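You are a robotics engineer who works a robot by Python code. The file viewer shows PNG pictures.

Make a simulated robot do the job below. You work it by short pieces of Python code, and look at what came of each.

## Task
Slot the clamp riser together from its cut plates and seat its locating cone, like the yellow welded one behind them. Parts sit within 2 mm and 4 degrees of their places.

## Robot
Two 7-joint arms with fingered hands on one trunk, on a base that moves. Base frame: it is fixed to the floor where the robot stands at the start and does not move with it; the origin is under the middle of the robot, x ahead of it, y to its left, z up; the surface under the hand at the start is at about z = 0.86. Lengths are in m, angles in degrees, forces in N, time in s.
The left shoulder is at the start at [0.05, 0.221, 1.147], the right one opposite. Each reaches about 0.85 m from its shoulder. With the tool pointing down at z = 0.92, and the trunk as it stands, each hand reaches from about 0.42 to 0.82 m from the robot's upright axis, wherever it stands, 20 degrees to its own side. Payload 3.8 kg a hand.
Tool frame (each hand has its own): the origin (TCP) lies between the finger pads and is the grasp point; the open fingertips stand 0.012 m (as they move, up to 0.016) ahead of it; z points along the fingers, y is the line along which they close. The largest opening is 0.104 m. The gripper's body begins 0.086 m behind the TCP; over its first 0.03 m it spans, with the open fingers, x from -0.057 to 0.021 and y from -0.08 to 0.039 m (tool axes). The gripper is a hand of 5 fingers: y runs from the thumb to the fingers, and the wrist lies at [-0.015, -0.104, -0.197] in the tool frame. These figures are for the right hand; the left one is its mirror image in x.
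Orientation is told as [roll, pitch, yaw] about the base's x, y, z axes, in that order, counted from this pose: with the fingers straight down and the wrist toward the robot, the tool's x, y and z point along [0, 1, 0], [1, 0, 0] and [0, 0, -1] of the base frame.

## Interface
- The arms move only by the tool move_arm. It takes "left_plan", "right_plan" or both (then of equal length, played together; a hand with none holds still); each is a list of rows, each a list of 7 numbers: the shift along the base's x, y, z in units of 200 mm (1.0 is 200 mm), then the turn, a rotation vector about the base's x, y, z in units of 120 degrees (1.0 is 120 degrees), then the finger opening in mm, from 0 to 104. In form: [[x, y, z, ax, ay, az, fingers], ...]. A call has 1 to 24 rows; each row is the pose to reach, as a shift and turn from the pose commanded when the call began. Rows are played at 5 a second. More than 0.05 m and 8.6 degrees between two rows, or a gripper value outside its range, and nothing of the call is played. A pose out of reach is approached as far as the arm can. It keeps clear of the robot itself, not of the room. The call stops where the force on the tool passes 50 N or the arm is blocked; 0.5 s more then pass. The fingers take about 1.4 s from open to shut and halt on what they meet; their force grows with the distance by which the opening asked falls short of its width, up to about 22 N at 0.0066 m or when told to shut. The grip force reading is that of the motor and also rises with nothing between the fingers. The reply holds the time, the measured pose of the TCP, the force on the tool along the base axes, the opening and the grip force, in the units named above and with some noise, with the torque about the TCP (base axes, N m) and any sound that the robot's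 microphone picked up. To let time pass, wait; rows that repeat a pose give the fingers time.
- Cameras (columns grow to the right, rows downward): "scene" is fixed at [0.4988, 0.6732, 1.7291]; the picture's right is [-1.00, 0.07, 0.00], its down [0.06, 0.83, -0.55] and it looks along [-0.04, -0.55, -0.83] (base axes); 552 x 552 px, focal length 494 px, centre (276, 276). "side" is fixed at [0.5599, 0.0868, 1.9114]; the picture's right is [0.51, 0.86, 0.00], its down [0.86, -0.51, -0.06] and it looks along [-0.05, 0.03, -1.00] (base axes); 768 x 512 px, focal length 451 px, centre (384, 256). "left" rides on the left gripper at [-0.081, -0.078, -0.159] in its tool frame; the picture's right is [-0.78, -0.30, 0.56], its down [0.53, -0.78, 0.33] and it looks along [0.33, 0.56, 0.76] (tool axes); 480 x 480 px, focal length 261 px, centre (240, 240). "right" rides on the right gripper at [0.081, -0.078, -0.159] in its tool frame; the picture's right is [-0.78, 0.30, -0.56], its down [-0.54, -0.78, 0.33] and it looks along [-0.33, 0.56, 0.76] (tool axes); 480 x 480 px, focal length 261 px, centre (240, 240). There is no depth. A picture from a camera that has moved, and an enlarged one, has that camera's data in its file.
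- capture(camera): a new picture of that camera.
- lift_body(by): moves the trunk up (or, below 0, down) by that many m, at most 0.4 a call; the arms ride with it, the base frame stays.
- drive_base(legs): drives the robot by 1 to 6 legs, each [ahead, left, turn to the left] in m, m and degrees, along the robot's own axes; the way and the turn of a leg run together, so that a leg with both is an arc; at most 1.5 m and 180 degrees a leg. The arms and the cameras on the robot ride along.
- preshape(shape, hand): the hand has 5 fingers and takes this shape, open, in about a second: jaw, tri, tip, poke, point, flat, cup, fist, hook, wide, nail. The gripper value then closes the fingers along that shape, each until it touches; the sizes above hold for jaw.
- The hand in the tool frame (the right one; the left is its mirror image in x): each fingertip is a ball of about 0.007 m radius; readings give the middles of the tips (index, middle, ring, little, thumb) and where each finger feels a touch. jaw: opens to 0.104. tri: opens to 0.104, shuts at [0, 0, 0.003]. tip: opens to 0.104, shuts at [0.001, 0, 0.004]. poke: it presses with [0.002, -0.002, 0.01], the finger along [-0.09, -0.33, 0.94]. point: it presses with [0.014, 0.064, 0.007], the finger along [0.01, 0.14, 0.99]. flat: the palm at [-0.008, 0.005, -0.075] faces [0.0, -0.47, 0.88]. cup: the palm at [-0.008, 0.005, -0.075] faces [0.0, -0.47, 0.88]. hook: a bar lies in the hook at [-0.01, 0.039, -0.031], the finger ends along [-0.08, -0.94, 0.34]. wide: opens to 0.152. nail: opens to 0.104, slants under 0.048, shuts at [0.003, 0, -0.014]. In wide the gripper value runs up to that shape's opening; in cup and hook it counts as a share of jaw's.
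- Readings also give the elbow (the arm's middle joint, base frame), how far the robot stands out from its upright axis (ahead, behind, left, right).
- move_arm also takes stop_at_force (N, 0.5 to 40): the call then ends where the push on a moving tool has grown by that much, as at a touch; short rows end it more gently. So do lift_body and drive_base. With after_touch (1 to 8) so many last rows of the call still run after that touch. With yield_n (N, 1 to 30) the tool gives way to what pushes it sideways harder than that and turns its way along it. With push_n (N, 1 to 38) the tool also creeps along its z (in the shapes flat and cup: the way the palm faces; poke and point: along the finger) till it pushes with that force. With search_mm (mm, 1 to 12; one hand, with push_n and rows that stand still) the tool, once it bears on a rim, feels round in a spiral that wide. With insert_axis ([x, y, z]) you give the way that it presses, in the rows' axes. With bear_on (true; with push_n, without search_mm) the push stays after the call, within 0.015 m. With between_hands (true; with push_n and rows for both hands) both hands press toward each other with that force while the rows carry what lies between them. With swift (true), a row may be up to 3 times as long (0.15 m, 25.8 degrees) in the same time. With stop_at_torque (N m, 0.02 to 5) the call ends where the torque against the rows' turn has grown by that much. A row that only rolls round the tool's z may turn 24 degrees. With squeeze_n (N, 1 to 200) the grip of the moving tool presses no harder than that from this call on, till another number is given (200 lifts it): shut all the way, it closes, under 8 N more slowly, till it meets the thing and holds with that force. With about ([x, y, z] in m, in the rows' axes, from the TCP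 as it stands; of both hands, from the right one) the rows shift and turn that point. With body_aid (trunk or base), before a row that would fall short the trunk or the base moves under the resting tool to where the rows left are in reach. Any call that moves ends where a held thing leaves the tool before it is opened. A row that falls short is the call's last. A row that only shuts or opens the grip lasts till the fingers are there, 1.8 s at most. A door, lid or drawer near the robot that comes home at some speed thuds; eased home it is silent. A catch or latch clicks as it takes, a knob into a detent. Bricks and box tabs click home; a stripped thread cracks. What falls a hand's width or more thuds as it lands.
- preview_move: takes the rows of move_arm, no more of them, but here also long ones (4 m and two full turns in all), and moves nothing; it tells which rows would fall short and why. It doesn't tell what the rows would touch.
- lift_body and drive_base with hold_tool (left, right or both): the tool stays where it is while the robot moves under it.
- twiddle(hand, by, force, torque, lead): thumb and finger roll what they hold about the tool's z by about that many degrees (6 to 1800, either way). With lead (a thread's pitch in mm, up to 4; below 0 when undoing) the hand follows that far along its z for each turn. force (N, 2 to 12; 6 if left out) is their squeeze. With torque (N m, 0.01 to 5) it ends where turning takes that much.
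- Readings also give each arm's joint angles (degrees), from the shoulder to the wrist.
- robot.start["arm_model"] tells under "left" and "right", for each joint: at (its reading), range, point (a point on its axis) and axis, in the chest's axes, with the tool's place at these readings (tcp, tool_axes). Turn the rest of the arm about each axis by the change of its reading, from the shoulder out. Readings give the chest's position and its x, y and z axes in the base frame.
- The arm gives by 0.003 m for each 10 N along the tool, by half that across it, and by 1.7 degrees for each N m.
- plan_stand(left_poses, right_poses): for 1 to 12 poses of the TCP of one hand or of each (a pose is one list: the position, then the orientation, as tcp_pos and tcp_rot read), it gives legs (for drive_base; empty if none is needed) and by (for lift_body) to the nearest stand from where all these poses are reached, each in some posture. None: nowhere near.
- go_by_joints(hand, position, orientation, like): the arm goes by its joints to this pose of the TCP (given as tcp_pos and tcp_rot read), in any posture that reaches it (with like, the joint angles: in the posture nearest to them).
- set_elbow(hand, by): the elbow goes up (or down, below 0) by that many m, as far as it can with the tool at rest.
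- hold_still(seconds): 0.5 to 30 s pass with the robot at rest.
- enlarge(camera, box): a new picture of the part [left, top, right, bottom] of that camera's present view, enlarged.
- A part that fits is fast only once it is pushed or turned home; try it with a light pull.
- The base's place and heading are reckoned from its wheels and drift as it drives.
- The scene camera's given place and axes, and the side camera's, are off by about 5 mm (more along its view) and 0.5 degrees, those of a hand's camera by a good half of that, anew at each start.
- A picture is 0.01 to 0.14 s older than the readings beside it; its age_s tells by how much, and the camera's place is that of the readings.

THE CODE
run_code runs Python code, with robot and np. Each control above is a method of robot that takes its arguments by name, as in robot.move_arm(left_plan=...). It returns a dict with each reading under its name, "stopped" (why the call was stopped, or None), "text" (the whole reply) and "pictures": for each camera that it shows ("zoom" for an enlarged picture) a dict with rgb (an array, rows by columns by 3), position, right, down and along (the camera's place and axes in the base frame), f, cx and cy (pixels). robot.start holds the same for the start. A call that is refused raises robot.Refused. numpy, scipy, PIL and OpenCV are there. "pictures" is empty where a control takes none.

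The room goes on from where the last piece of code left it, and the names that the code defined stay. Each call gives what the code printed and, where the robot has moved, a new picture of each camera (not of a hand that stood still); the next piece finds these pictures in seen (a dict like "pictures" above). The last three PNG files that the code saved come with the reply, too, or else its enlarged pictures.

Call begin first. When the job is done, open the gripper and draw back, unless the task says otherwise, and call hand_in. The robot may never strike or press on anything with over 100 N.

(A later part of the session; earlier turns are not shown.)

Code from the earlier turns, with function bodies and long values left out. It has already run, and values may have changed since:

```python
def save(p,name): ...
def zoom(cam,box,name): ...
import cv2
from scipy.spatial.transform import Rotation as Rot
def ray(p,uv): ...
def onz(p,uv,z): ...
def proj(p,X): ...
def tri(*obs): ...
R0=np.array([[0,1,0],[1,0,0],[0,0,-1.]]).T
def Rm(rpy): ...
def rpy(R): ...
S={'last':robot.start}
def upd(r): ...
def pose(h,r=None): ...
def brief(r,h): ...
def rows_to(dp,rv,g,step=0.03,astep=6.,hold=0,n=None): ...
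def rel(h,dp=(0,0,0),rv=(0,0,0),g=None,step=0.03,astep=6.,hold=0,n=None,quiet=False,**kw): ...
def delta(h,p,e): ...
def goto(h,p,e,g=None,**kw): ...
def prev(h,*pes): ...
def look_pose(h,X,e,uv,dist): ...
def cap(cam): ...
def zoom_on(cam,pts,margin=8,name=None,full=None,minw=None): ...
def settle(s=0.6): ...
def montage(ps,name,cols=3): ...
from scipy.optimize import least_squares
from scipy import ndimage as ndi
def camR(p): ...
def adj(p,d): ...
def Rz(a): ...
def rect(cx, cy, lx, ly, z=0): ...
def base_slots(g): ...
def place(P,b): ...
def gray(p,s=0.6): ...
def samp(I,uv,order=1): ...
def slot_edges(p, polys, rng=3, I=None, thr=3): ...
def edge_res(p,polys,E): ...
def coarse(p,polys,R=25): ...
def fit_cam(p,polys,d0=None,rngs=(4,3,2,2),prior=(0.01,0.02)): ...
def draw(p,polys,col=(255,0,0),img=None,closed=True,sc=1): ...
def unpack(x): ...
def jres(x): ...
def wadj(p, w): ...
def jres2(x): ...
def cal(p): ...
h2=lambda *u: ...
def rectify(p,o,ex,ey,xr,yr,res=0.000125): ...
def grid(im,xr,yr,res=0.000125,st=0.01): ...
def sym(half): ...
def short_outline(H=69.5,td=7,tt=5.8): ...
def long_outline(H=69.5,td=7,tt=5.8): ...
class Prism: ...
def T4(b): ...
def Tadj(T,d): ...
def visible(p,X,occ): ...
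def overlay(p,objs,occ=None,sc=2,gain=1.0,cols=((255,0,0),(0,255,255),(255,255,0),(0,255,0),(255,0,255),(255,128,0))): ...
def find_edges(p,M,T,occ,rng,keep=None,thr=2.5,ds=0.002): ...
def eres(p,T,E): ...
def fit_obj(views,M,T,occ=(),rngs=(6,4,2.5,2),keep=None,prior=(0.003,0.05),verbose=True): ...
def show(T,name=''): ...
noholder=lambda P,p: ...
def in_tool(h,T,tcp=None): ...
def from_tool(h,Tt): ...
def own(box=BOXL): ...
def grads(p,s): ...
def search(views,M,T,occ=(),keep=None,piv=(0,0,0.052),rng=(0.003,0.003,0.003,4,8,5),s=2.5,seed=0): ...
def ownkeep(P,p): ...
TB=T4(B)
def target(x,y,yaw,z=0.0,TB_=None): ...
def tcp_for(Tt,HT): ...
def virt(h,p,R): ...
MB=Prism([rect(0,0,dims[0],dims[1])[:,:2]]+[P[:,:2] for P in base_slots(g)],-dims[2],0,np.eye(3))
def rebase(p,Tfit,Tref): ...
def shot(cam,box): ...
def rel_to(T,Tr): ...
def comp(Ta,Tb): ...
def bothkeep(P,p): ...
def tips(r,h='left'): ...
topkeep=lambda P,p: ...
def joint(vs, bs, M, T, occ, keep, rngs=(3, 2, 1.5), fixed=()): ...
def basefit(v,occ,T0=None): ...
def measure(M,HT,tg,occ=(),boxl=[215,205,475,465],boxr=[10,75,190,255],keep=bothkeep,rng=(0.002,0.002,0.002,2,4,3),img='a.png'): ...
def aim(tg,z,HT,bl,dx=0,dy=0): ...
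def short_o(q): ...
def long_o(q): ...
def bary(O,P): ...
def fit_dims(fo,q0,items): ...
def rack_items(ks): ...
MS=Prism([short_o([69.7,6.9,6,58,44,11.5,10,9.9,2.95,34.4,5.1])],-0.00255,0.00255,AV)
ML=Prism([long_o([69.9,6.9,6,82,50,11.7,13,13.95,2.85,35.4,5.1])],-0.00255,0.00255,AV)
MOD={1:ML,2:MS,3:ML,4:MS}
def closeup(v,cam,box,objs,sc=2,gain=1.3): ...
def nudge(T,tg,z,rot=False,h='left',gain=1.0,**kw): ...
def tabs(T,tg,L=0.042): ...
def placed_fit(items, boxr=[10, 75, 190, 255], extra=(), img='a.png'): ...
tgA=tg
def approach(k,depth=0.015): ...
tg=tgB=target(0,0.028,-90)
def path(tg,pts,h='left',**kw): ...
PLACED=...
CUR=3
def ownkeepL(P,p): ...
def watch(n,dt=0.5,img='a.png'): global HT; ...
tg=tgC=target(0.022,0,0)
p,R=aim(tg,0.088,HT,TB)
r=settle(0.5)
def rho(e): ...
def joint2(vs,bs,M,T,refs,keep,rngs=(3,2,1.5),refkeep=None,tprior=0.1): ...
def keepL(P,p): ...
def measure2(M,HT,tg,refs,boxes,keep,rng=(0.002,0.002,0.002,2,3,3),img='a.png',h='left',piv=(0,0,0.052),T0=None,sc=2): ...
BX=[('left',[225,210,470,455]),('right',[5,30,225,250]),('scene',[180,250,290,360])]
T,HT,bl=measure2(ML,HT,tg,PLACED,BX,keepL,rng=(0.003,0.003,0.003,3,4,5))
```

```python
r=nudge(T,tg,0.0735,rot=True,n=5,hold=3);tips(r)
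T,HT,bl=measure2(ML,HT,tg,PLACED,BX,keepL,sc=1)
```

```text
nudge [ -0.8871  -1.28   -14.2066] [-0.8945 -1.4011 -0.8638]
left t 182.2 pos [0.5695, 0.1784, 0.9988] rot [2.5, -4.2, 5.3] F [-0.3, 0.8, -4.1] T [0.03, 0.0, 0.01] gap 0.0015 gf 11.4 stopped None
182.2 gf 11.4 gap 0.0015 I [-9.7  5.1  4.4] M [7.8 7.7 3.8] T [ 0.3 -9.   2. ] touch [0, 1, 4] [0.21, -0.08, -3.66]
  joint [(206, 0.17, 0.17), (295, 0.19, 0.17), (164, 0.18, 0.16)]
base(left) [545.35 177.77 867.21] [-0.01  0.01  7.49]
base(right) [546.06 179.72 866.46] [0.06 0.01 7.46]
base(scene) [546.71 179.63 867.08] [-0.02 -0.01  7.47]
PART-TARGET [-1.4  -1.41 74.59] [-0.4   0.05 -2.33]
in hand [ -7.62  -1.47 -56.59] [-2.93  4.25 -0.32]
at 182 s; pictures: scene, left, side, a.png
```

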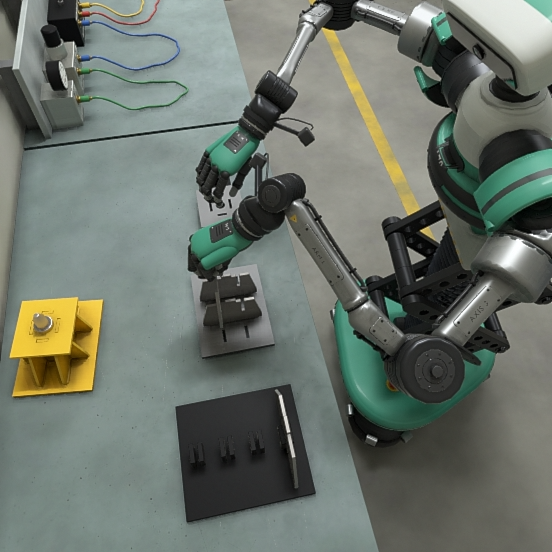

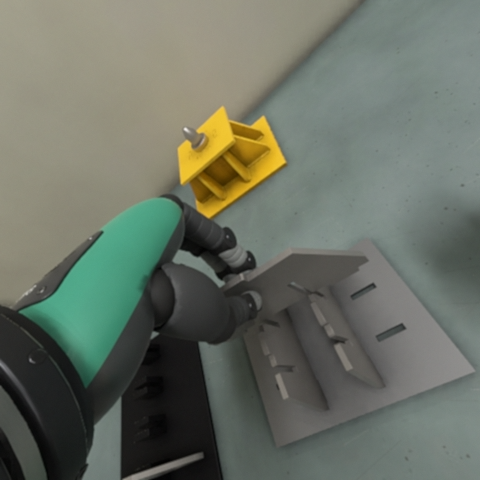

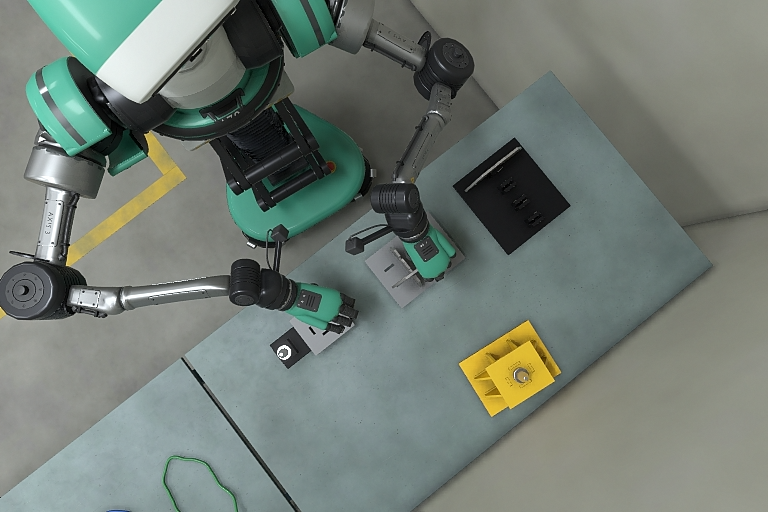

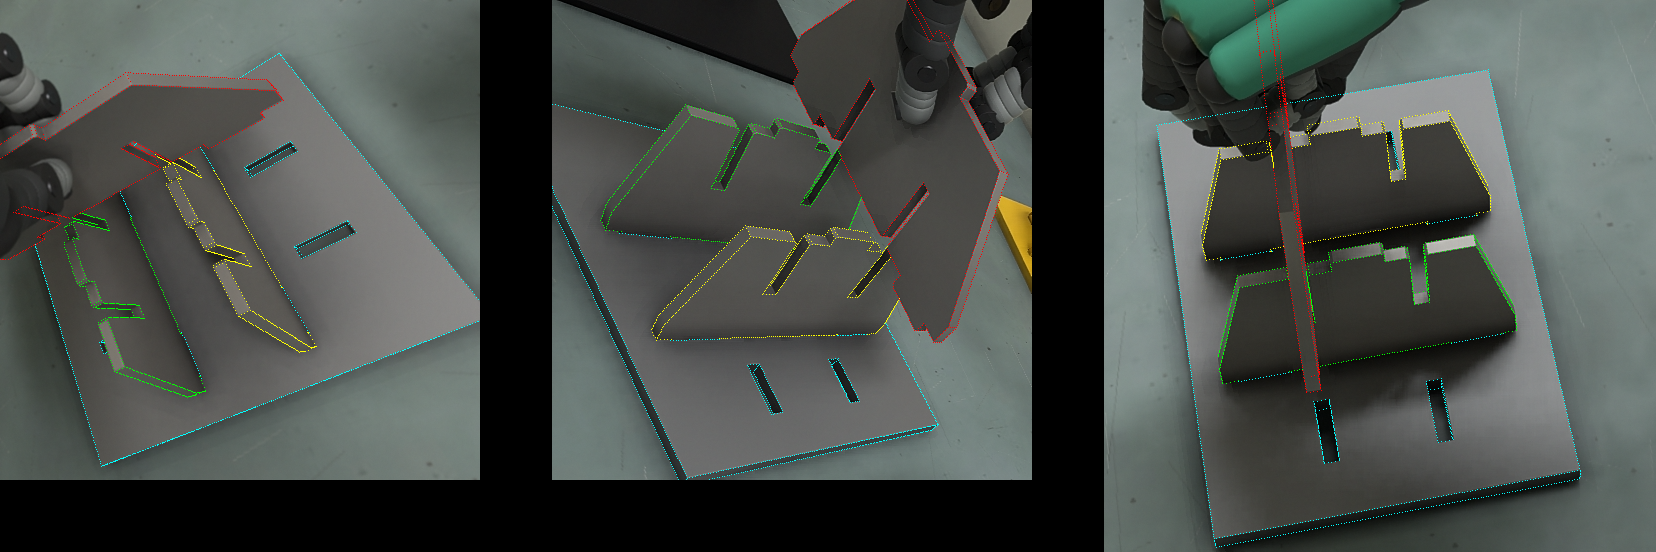

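```python
def err(T,tg):
    R,t=rel_to(T,tg);return t*1000,Rot.from_matrix(R).as_euler('xyz',degrees=True)
for i in range(4):
    r=nudge(T,tg,0.0725,rot='yaw',gain=0.85,n=2,hold=2);tips(r)
    T,HT,bl=measure2(ML,HT,tg,PLACED,BX,keepL,sc=1)
    t,e=err(T,tg)
    if abs(t[1])<0.6 and abs(e[2])<1.0 and abs(t[0])<1.2:break
```

```text
nudge [ 1.0961  1.4295 -2.0927] [0.     0.     2.3322]
left t 183.1 pos [0.5699, 0.1815, 0.9959] rot [2.4, -4.1, 7.7] F [-0.5, -0.6, -3.5] T [-0.03, -0.03, 0.0] gap 0.0011 gf 11.6 stopped None
183.1 gf 11.6 gap 0.0011 I [-8.6  6.8  3.6] M [7.8 7.7 3.8] T [ 0.3 -7.7  1.9] touch [0, 1, 4] [0.17, -0.28, -3.57]
  joint [(213, 0.19, 0.17), (306, 0.2, 0.15), (149, 0.18, 0.19)]
base(left) [546.24 180.07 865.91] [ 0.03 -0.02  7.4 ]
base(right) [545.99 179.73 866.52] [0.05 0.02 7.49]
base(scene) [546.72 179.66 867.14] [-0.03 -0.01  7.48]
PART-TARGET [ 0.27 -1.38 72.12] [-1.94  1.43 -1.14]
in hand [ -5.54  -2.2  -57.57] [-4.43  5.44 -1.67]
nudge [-0.3961  1.1555  0.3777] [0.     0.     1.1109]
left t 184.0 pos [0.5691, 0.1819, 0.9972] rot [2.4, -4.2, 8.7] F [0.7, -0.4, -3.5] T [-0.01, -0.02, -0.02] gap 0.0011 gf 10.7 stopped None
184.0 gf 10.7 gap 0.0011 I [-8.6  6.8  3.6] M [7.8 7.7 3.8] T [ 0.3 -7.7  1.9] touch [0, 1, 4] [-0.44, -0.31, -3.87]
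  joint [(204, 0.18, 0.16), (310, 0.18, 0.25), (159, 0.17, 0.24)]
base(left) [546.44 179.09 866.78] [ 0.03 -0.03  7.51]
base(right) [546.11 179.74 866.43] [0.06 0.01 7.45]
base(scene) [546.71 179.63 867.07] [-0.03 -0.01  7.48]
PART-TARGET [-1.06 -0.37 73.15] [-1.67  1.44 -0.09]
in hand [ -6.12  -2.58 -56.9 ] [-4.14  5.54 -1.52]
at 184 s; pictures: scene, left, side, a.png
```

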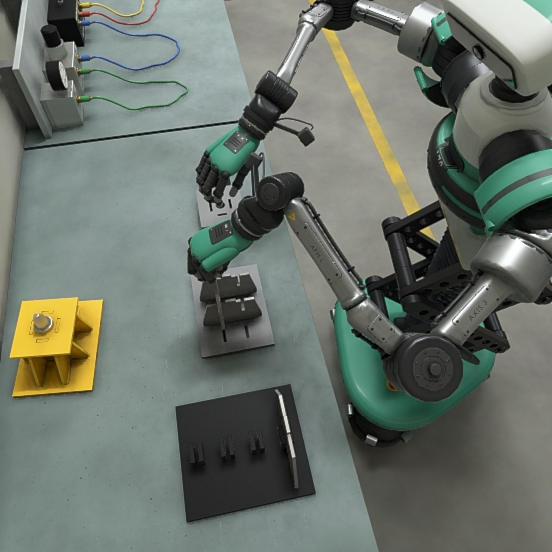

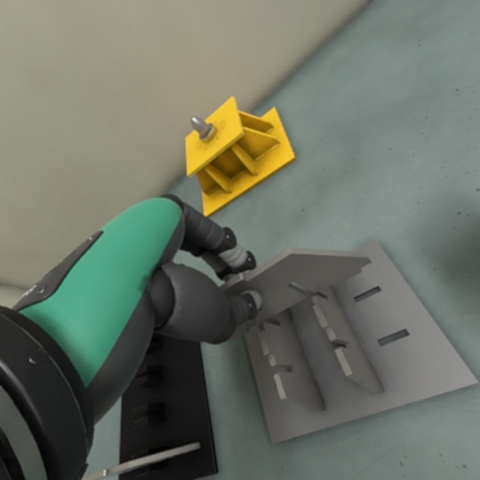

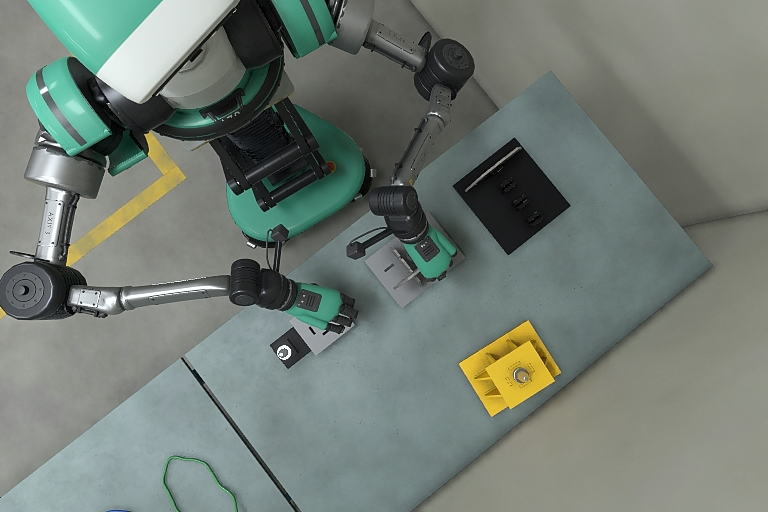

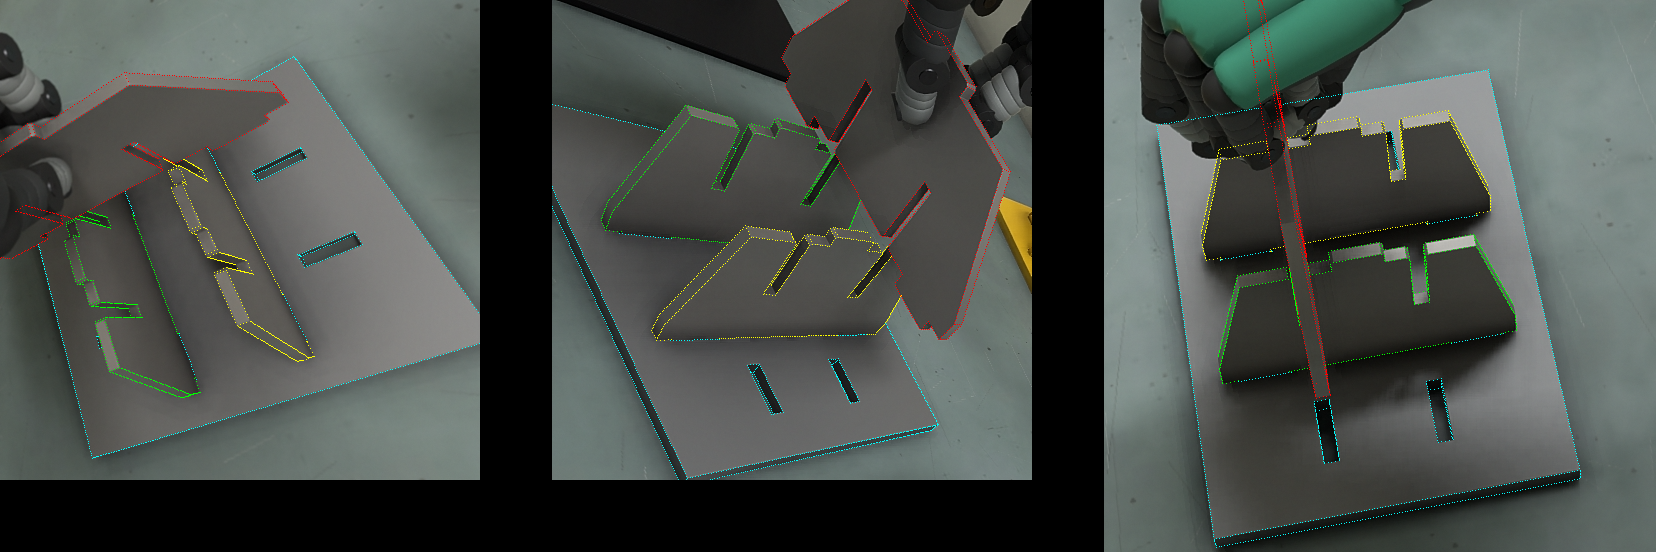

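```python
r=path(tg,[(0.5,0.3,-1.5),(0.6,0.3,-3),(0.6,0.3,-4.5),(0.6,0.3,-6),(0.6,0.3,-8),(0.6,0.3,-8)],stop_at_force=4);tips(r)
T,HT,bl=measure2(ML,HT,tg,PLACED,BX,keepL,sc=1)
```

```text
left t 185.6 pos [0.57, 0.181, 0.9897] rot [2.4, -4.2, 8.5] F [0.8, -0.6, -4.3] T [-0.01, -0.01, 0.01] gap 0.0009 gf 10.7 stopped None
185.6 gf 10.7 gap 0.0009 I [-8.6  6.8  3.6] M [9.2 7.2 3.9] T [ 0.  -7.8  3.3] touch [0, 1, 4] None
  joint [(209, 0.18, 0.2), (274, 0.18, 0.21), (170, 0.17, 0.24)]
base(left) [546.7 179.1 866.7] [-0.01 -0.03  7.58]
base(right) [546.03 179.66 866.49] [0.06 0.01 7.46]
base(scene) [546.71 179.65 867.1 ] [-0.04 -0.02  7.48]
PART-TARGET [-0.3   0.67 65.22] [-1.32  0.85  1.26]
in hand [ -5.87  -0.51 -57.52] [-3.72  5.03  0.13]
at 186 s; pictures: scene, left, side, a.png
```

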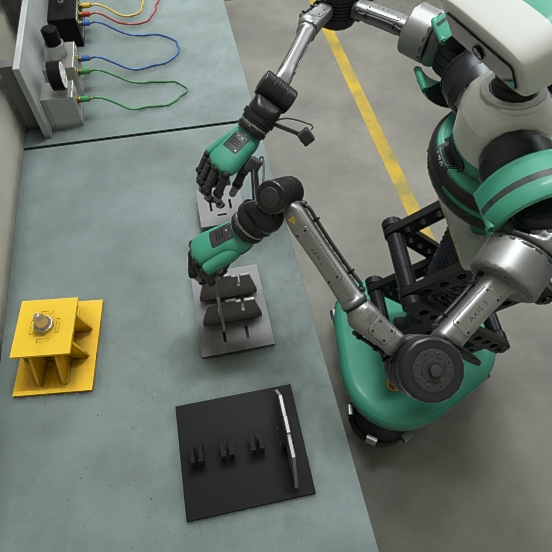

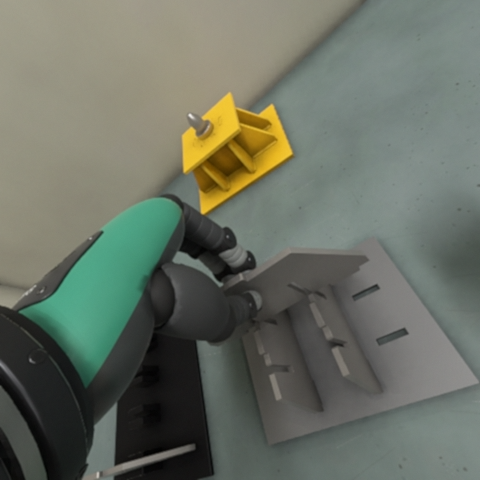

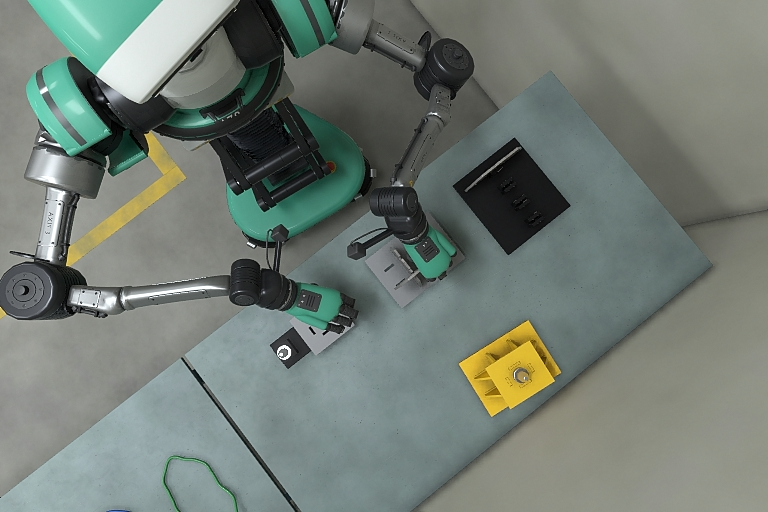

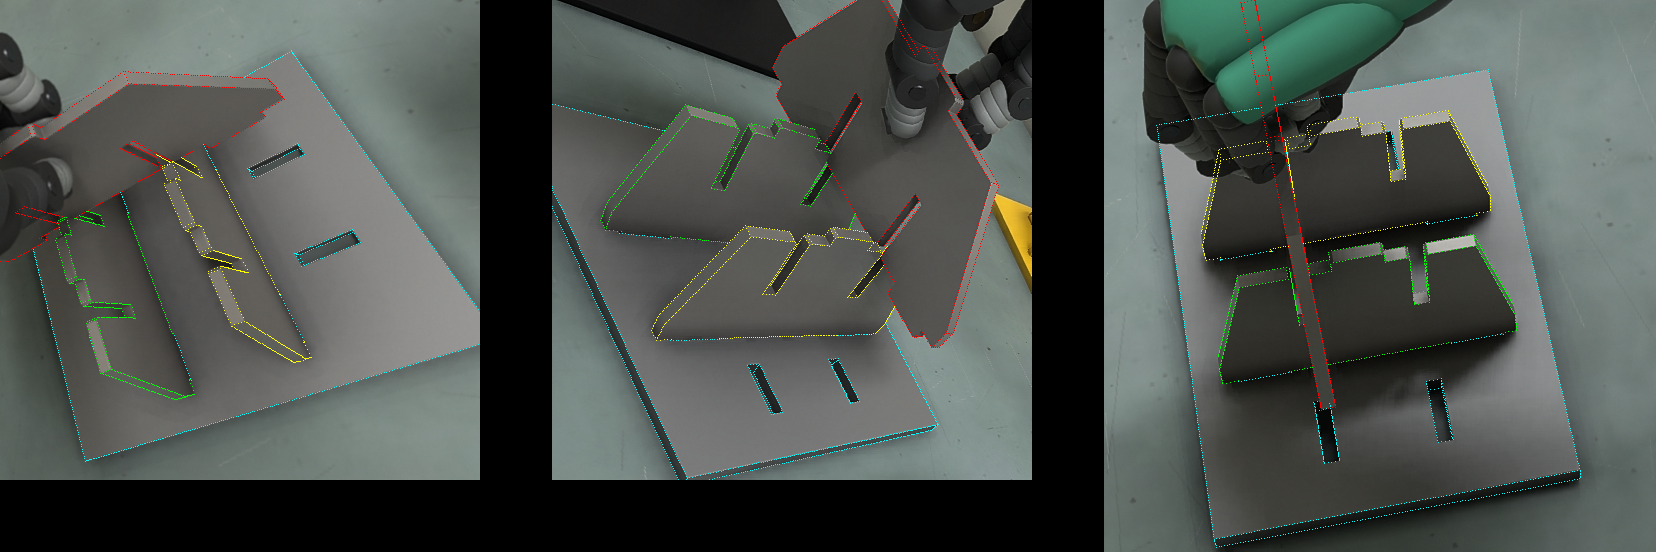

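```python
r=nudge(T,tg,0.060,rot=True,gain=0.85,n=4,hold=1,stop_at_force=4);tips(r)
T,HT,bl=measure2(ML,HT,tg,PLACED,BX,keepL,img=None)
r=nudge(T,tg,0.0385,rot=False,gain=0.85,n=8,hold=2,stop_at_force=4);tips(r)
BX=[('left',[225,210,480,465]),('right',[5,50,215,260]),('scene',[180,250,290,360])]
T,HT,bl=measure2(ML,HT,tg,PLACED,BX,keepL,sc=1)
```

```text
nudge [-0.3941 -2.0227 -5.2615] [ 1.4295 -0.6577 -1.2712]
left t 186.9 pos [0.5694, 0.1796, 0.9838] rot [3.3, -4.9, 7.6] F [0.6, -0.1, -3.6] T [-0.05, 0.02, -0.01] gap 0.0009 gf 11.2 stopped None
186.9 gf 11.2 gap 0.0009 I [-8.6  6.8  3.6] M [9.2 7.2 3.9] T [ 0.  -7.8  3.3] touch [0, 1, 4] None
  joint [(204, 0.17, 0.18), (270, 0.17, 0.19), (174, 0.17, 0.3)]
base(left) [546.29 178.13 866.16] [ 0.03 -0.02  7.44]
base(right) [546.09 179.65 866.49] [ 0.06 -0.    7.43]
base(scene) [546.71 179.7  867.17] [-0.03 -0.01  7.48]
PART-TARGET [ 0.86 -0.76 58.91] [-0.22  0.27  0.29]
in hand [ -5.28  -2.62 -58.43] [-3.5   5.15 -0.17]
nudge [ -0.8078   0.5421 -20.4147] [0. 0. 0.]
left t 189.1 pos [0.5689, 0.1798, 0.9631] rot [3.3, -5.0, 7.7] F [0.2, -0.4, -4.3] T [0.01, 0.02, 0.01] gap 0.001 gf 10.9 stopped None
189.1 gf 10.9 gap 0.001 I [-8.6  6.8  3.6] M [9.2 7.2 3.9] T [ 0.6 -8.3  3.1] touch [0, 1, 4] [0.45, 0.21, -4.13]
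  joint [(178, 0.18, 0.16), (210, 0.16, 0.19), (164, 0.17, 0.17)]
base(left) [546.88 179.67 867.31] [ 0.02 -0.03  7.42]
base(right) [546.06 179.65 866.49] [ 0.06 -0.    7.43]
base(scene) [546.71 179.68 867.11] [-0.04 -0.01  7.47]
PART-TARGET [ 0.36 -0.11 38.54] [-0.31 -0.44  0.13]
in hand [ -4.49  -0.7  -57.12] [-3.61  4.52 -0.41]
at 189 s; pictures: scene, left, side, a.png
```

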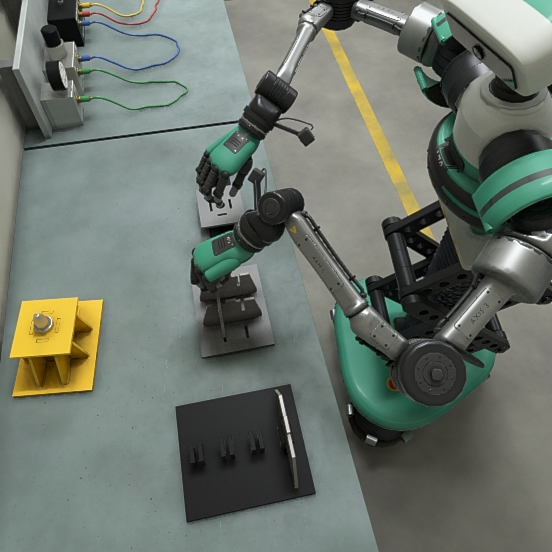

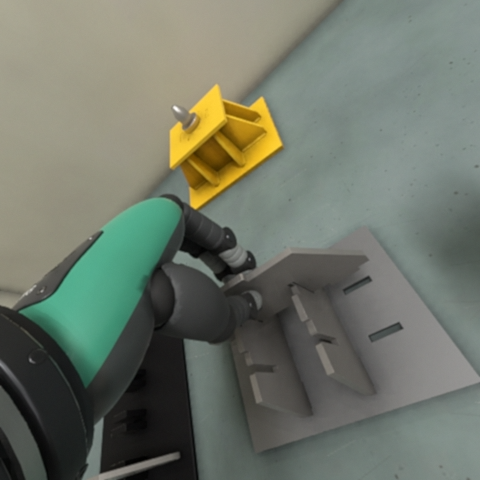

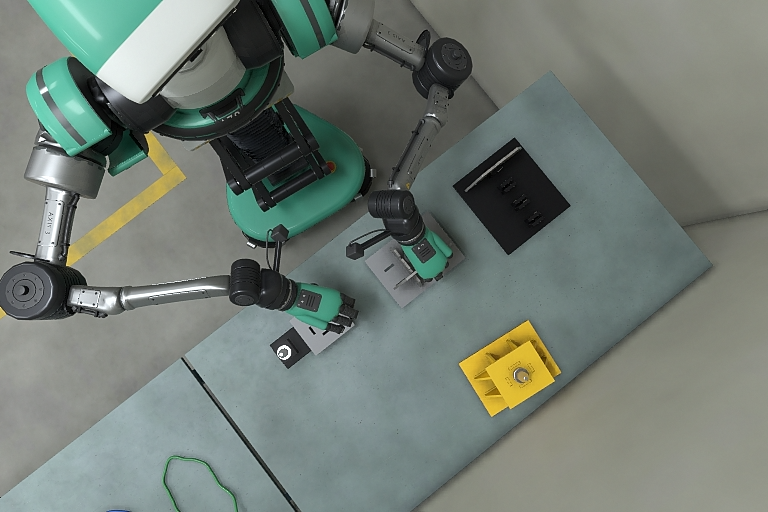

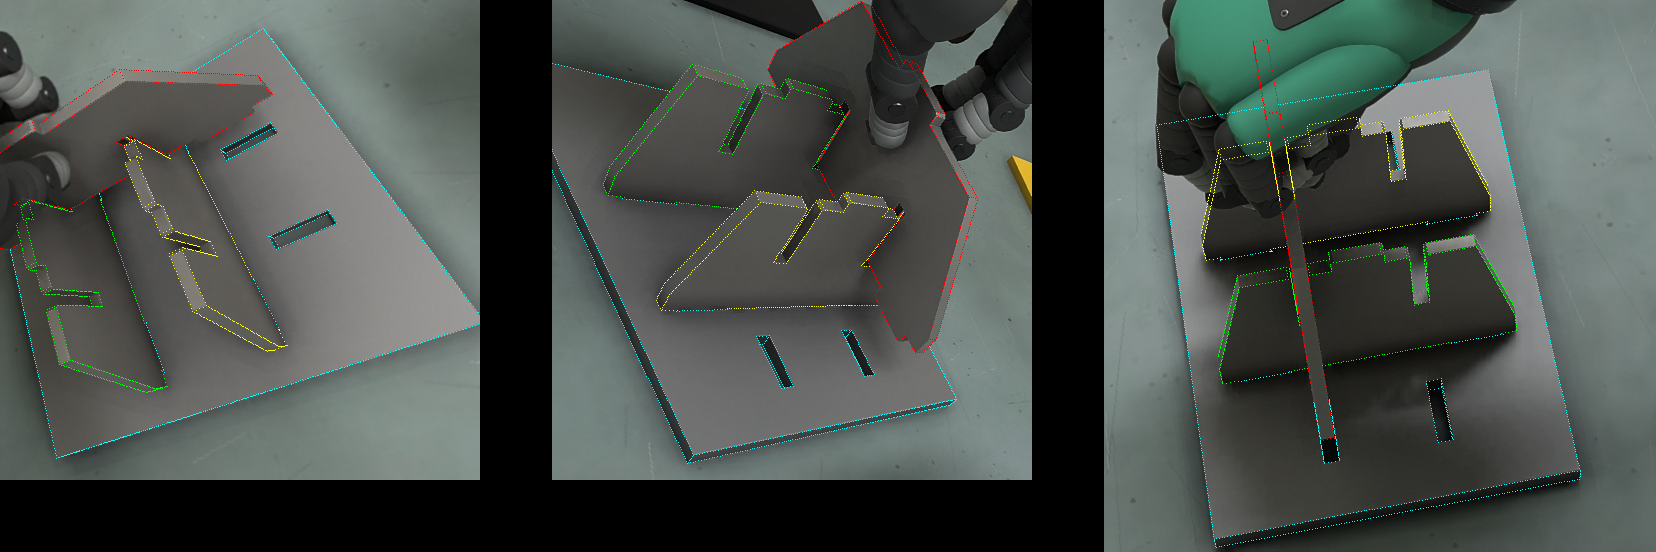

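```python
r=rel('left',[0,0,-0.010],n=6,hold=2,stop_at_force=4);tips(r)
T,HT,bl=measure2(ML,HT,tg,PLACED,BX,keepL,sc=1)
```

```text
left t 190.9 pos [0.5689, 0.1789, 0.953] rot [3.3, -4.8, 7.6] F [-0.7, 0.7, -4.2] T [0.01, 0.0, 0.0] gap 0.001 gf 11.6 stopped None
190.9 gf 11.6 gap 0.001 I [-8.6  6.8  3.6] M [9.2 7.2 3.9] T [ 0.6 -8.3  3.1] touch [0, 1, 4] [0.21, 0.6, -4.32]
  joint [(153, 0.18, 0.15), (185, 0.15, 0.17), (155, 0.2, 0.09)]
base(left) [547.02 179.32 866.72] [ 0.01 -0.05  7.45]
base(right) [546.06 179.71 866.48] [0.05 0.   7.46]
base(scene) [546.69 179.71 867.19] [-0.02 -0.04  7.51]
PART-TARGET [ 0.29  0.02 28.21] [0.06 0.03 0.55]
in hand [ -4.23  -0.07 -57.99] [-3.21  4.79  0.12]
at 191 s; pictures: scene, left, side, a.png
```

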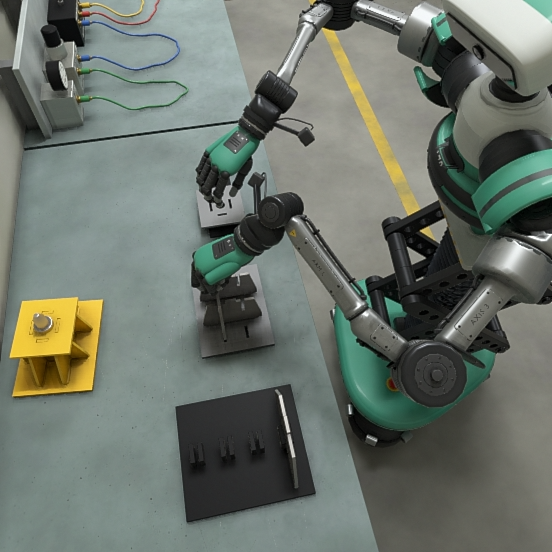

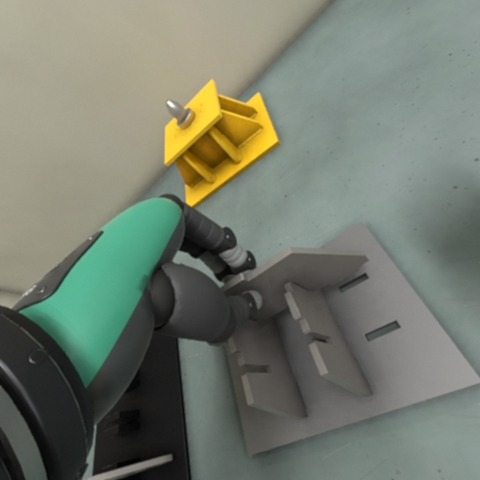

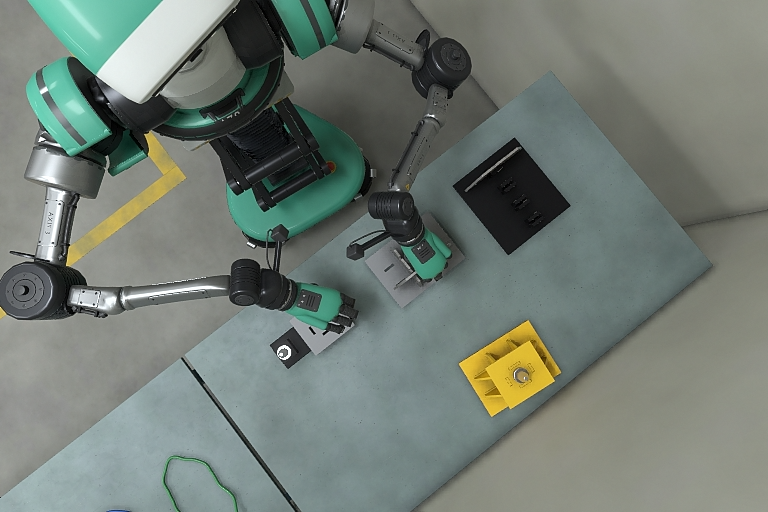

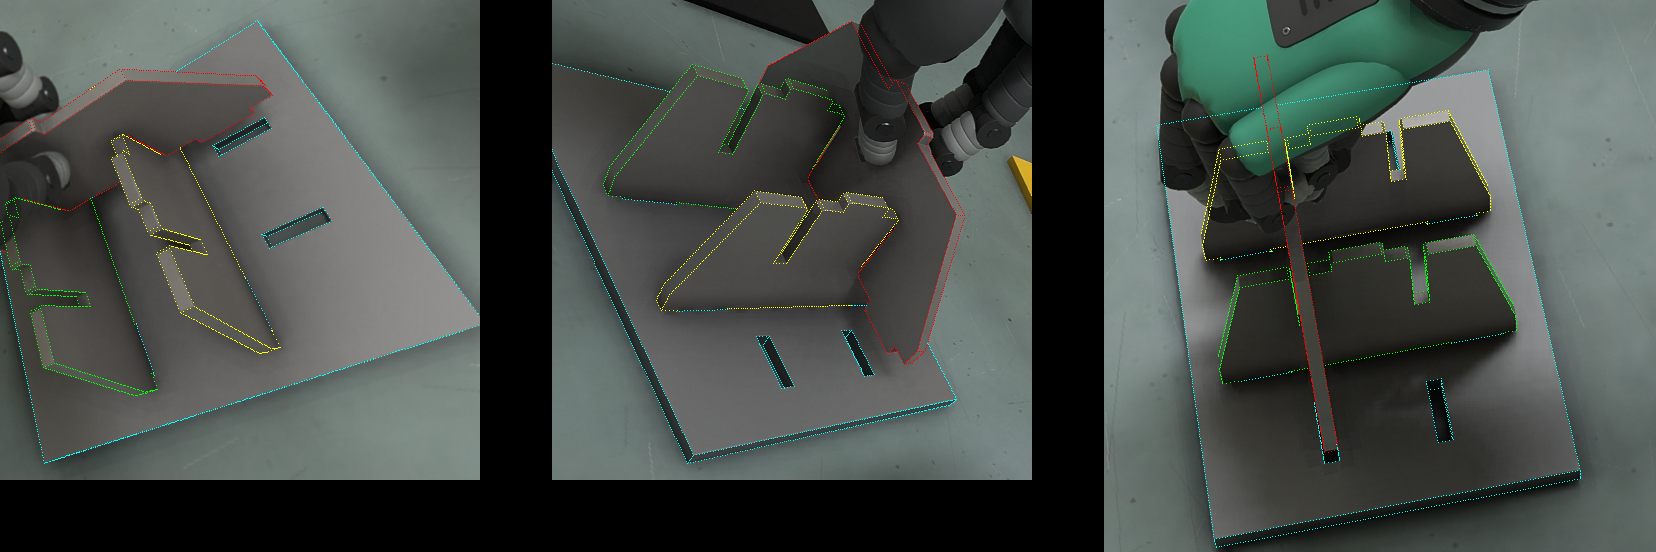

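```python
r=rel('left',[-0.0002,0,-0.019],rv=[0,0,-0.4],n=8,hold=2,stop_at_force=4);tips(r)
BX=[('left',[225,190,480,445]),('right',[5,60,205,260]),('scene',[180,250,290,360])]
T,HT,bl=measure2(ML,HT,tg,PLACED,BX,keepL,sc=1);tabs(T,tg,0.059)
```

```text
left t 193.1 pos [0.568, 0.1814, 0.9348] rot [3.8, -4.9, 7.0] F [1.2, -0.1, -3.4] T [0.0, -0.02, -0.04] gap 0.001 gf 11.4 stopped None
193.1 gf 11.4 gap 0.001 I [-8.6  6.8  3.6] M [9.2 7.2 3.9] T [ 0.4 -8.4  2.6] touch [0, 1, 4] [1.11, 0.03, -3.29]
  joint [(152, 0.25, 0.14), (154, 0.25, 0.11), (110, 0.32, 0.08)]
base(left) [545.8  178.79 868.1 ] [ 0.04 -0.08  7.56]
base(right) [545.82 179.68 866.6 ] [0.03 0.   7.58]
base(scene) [546.63 179.62 867.03] [-0.04 -0.12  7.54]
PART-TARGET [-0.21 -0.07  9.04] [-0.6   0.08  0.1 ]
in hand [ -5.49  -3.55 -57.26] [-4.32  4.93  0.34]
   tabs near [-0.11 -0.14  2.76] far [-0.32 -0.15  1.52]
at 193 s; pictures: scene, left, side, a.png
```

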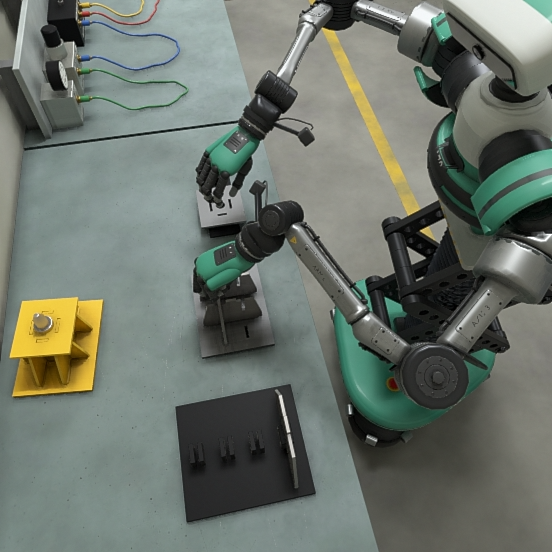

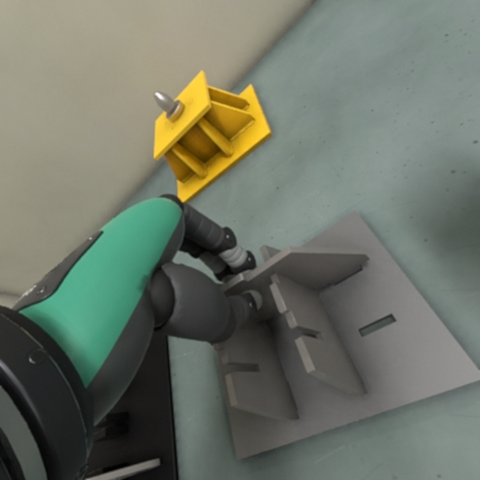

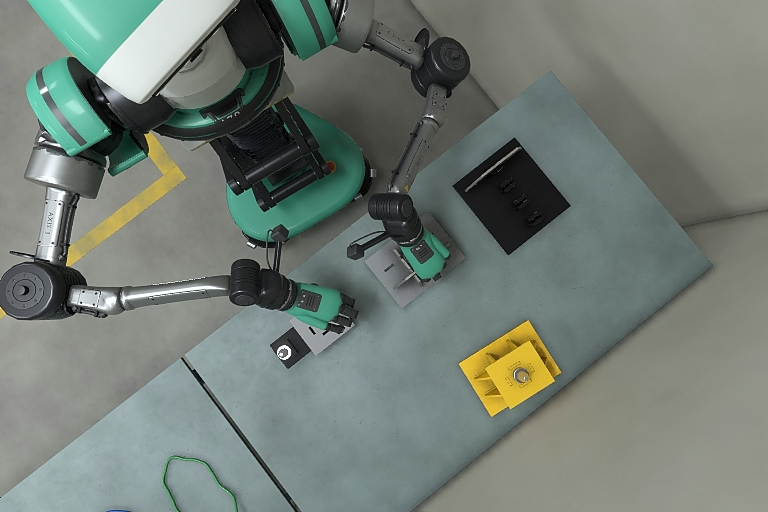

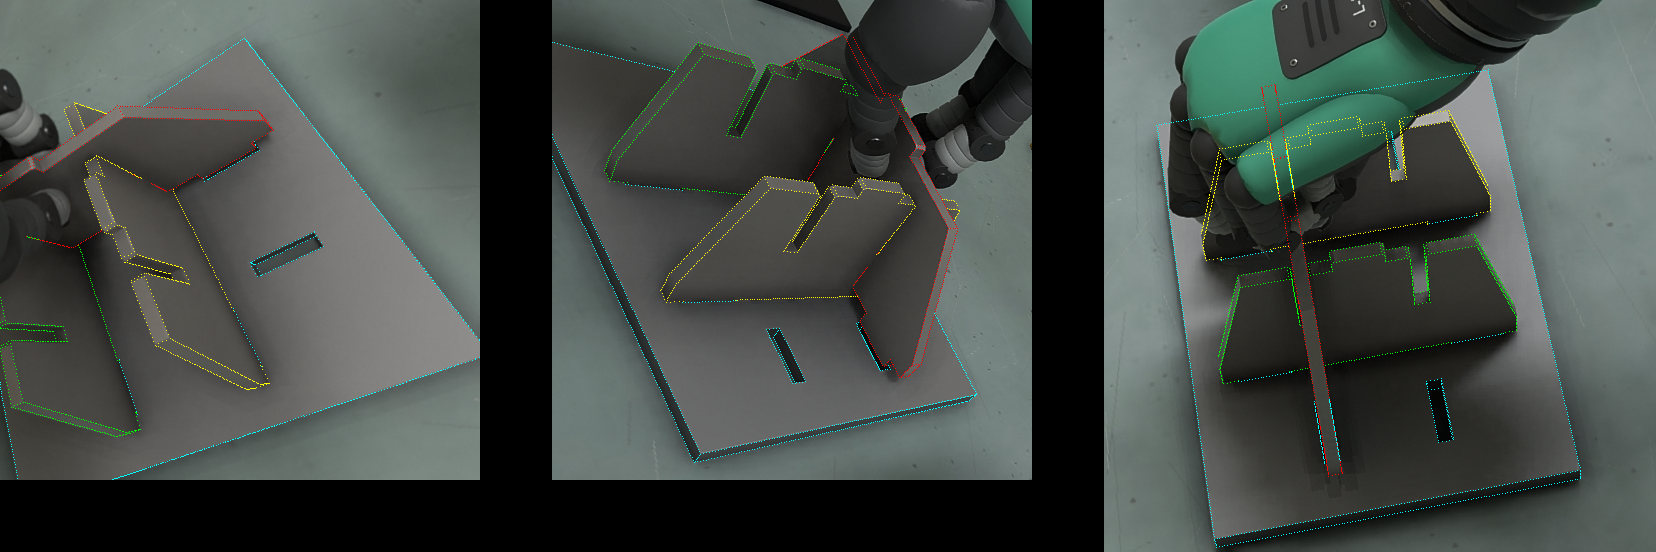

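```python
r=path(tg,[(0.3,0,-1),(0.4,0,-2.5),(0.4,0,-4),(0.4,0,-5.5),(0.4,0,-7),(0.4,0,-8.5),(0.4,0,-10),(0.4,0,-10),(0.4,0,-10)],stop_at_force=6);tips(r)
T,HT,bl=measure2(ML,HT,tg,PLACED,BX,keepL,sc=1);tabs(T,tg,0.059)
```

```text
left t 195.1 pos [0.5691, 0.1813, 0.9248] rot [3.8, -5.0, 7.0] F [0.5, -0.5, -2.7] T [0.0, 0.02, -0.01] gap 0.0011 gf 11.1 stopped None
195.1 gf 11.1 gap 0.0011 I [-8.6  6.8  3.6] M [9.2 7.2 3.9] T [ 0.4 -8.4  2.6] touch [0, 1, 4] [-0.25, -0.54, -2.87]
  joint [(143, 0.25, 0.16), (135, 0.26, 0.12), (117, 0.36, 0.13)]
base(left) [546.37 178.13 865.41] [-0.05 -0.09  7.61]
base(right) [545.87 179.82 866.37] [ 0.01 -0.02  7.61]
base(scene) [546.53 179.6  867.01] [-0.02 -0.19  7.58]
PART-TARGET [ 0.42  0.03 -0.06] [-0.14 -0.28 -0.03]
in hand [ -5.7   -4.02 -59.  ] [-3.94  4.66  0.27]
   tabs near [ 0.42  0.02 -6.82] far [ 0.48  0.02 -7.1 ]
at 195 s; pictures: scene, left, side, a.png
```

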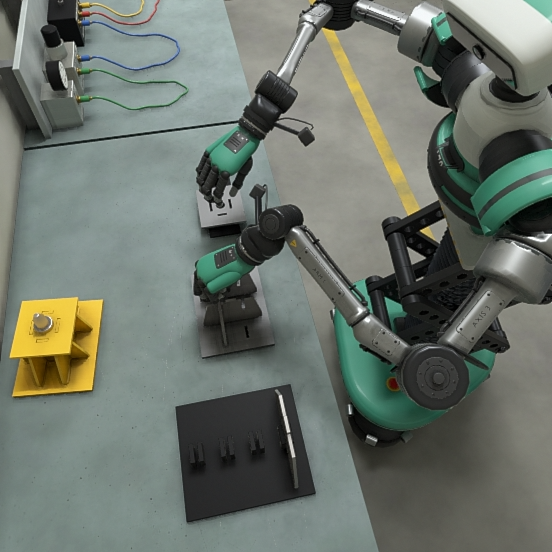

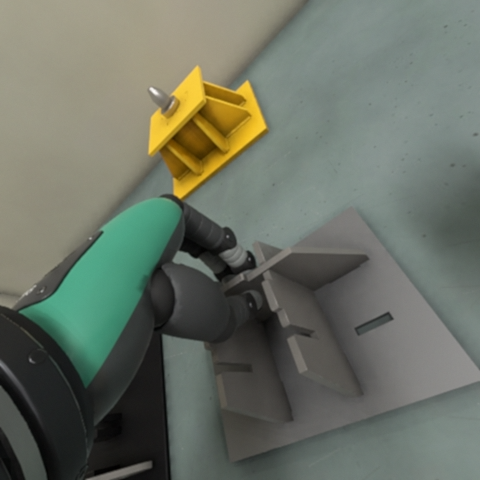

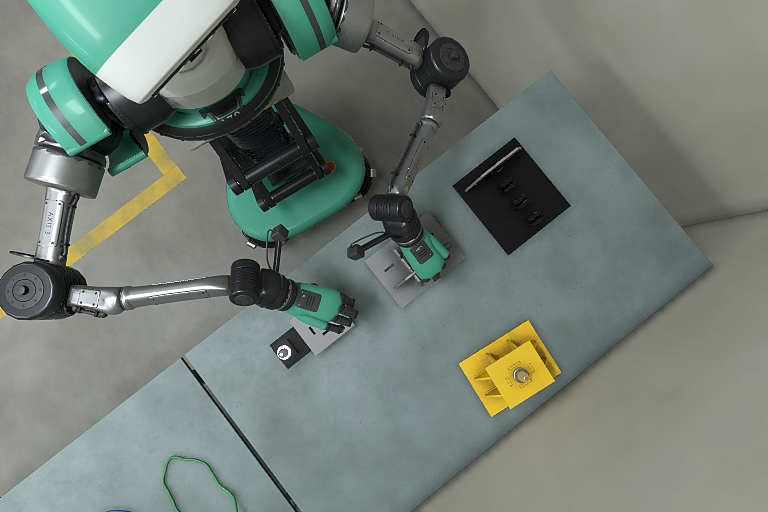

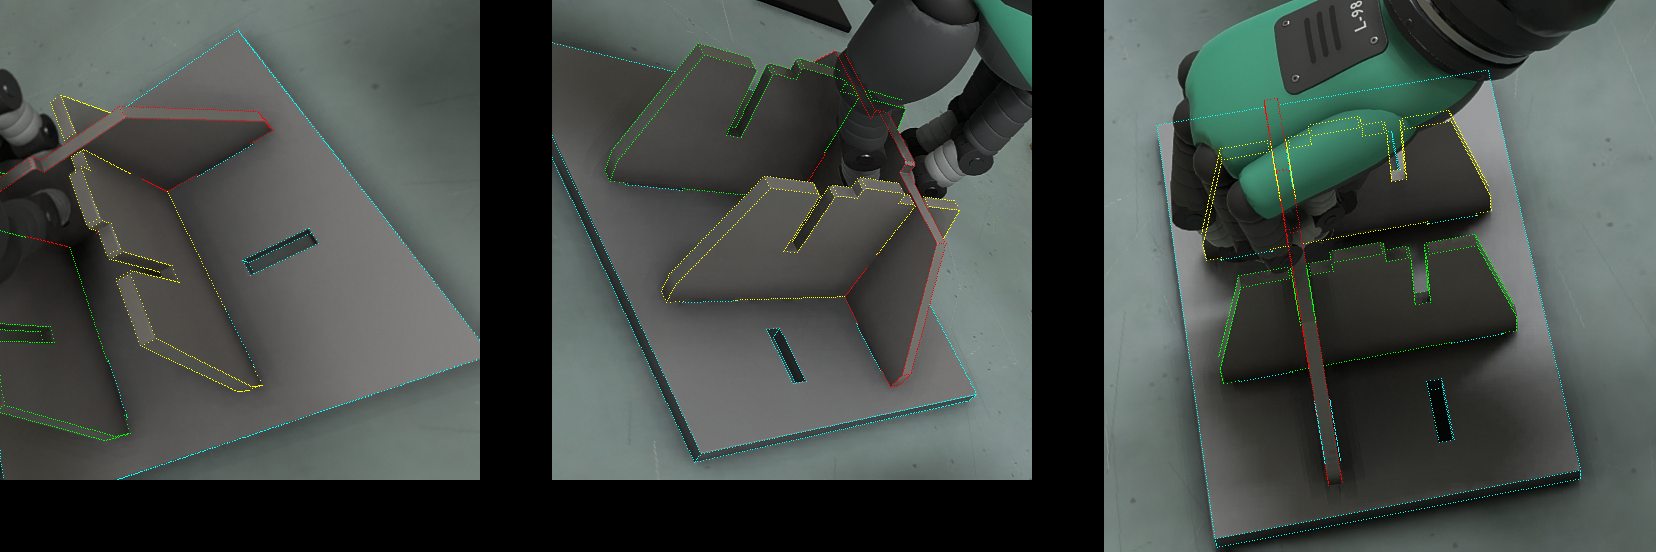

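```python
r=path(tg,[(0,0,-1),(0,0,-2),(0,0,-2),(0,0,-2)],stop_at_force=5);tips(r)
r=rel('left',g=12,hold=1);r=rel('left',g=20,hold=1);tips(r)
r=rel('left',[0,0,0.045],step=0.007,stop_at_force=5)
r=rel('left',[0.0,0.01,0.04],step=0.02,hold=1)
settle(0.5)
def placed2(items,boxes,img='a.png',sc=1):
    vs=[shot(c,b) for c,b in boxes];objs=[(M,T) for M,T,_ in items]
    bs=[basefit(v,objs) for v in vs];out=[]
    for i,(M,T,t) in enumerate(items):
        T2,ws,b2=joint(vs,bs,M,T,[o for j,o in enumerate(objs) if j!=i],None);show(rel_to(T2,t),'placed %d'%i);out.append((M,T2))
    for b in b2:show(b,'base')
    S['views']=ws
    if img:montage([overlay(v,out+[(MB,TB)],sc=sc) for v in ws],img,len(ws))
    return out
PLACED=placed2([(MS,PLACED[0][1],tgA),(MS,PLACED[1][1],tgB),(ML,T,tgC)],[('left',[225,225,470,470]),('right',[5,60,205,260]),('scene',[180,250,290,360])])
hv=shot('right',[100,20,220,140]);hs=shot('scene',[170,215,262,307])
montage([cv2.resize(np.clip(v['rgb']*1.6,0,255).astype(np.uint8),(900,900)) for v in(hv,hs)],'b.png',2);HP=pose('left')
```

```text
left t 196.7 pos [0.5688, 0.1813, 0.9245] rot [3.8, -4.9, 7.0] F [0.3, -1.1, 0.4] T [0.01, 0.01, -0.01] gap 0.0012 gf 10.9 stopped stopped in row 4 (left hand): the force on the tool changed by as much as was asked; the commanded pose now lies on the row's line, as far along as the tool got
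196.7 gf 10.9 gap 0.0012 I [-8.6  6.8  3.6] M [9.2 7.2 3.9] T [ 0.4 -8.4  2.6] touch [0, 1, 4] [1.56, -0.88, 2.06]
left t 198.4 pos [0.5687, 0.1801, 0.9256] rot [3.8, -4.9, 7.0] F [-0.4, -0.1, -0.3] T [-0.03, 0.0, -0.03] gap 0.0126 gf 0.1 stopped None
left t 199.1 pos [0.5687, 0.1801, 0.9256] rot [3.8, -4.9, 7.0] F [-0.3, 0.6, -0.1] T [0.0, 0.03, 0.01] gap 0.0205 gf 0.1 stopped None
199.1 gf 0.1 gap 0.0205 I [-9.1 17.   3.6] M [ 8.4 16.2  4.1] T [  0.1 -17.9   3.1] touch [] [-0.07, 0.05, -0.12]
left t 201.4 pos [0.5691, 0.1798, 0.9683] rot [3.8, -5.0, 7.0] F [-0.4, -0.3, -0.8] T [-0.02, -0.02, 0.0] gap 0.0201 gf 0.0 stopped None
left t 202.4 pos [0.5679, 0.1886, 1.0084] rot [3.8, -5.0, 7.0] F [0.1, 0.2, 0.4] T [-0.03, 0.0, -0.01] gap 0.0201 gf 0.1 stopped None
  joint [(254, 0.14, 0.18), (265, 0.08, 0.26), (348, 0.12, 0.2)]
placed 0 [ 0.11 -0.23  0.34] [-0.04 -0.07  0.34]
  joint [(258, 0.14, 0.16), (241, 0.07, 0.28), (365, 0.11, 0.18)]
placed 1 [-0.15 -0.26  0.38] [ 0.01  0.03 -0.02]
  joint [(215, 0.13, 0.13), (216, 0.07, 0.11), (240, 0.14, 0.16)]
placed 2 [0.28 0.56 0.08] [ 0.06 -0.16  0.15]
base [545.99 179.61 867.24] [0.04 0.02 7.35]
base [546.05 179.61 866.61] [0.04 0.02 7.4 ]
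base [546.72 179.69 867.15] [-0.01 -0.    7.46]
at 203 s; pictures: scene, left, side, a.png, b.png
```

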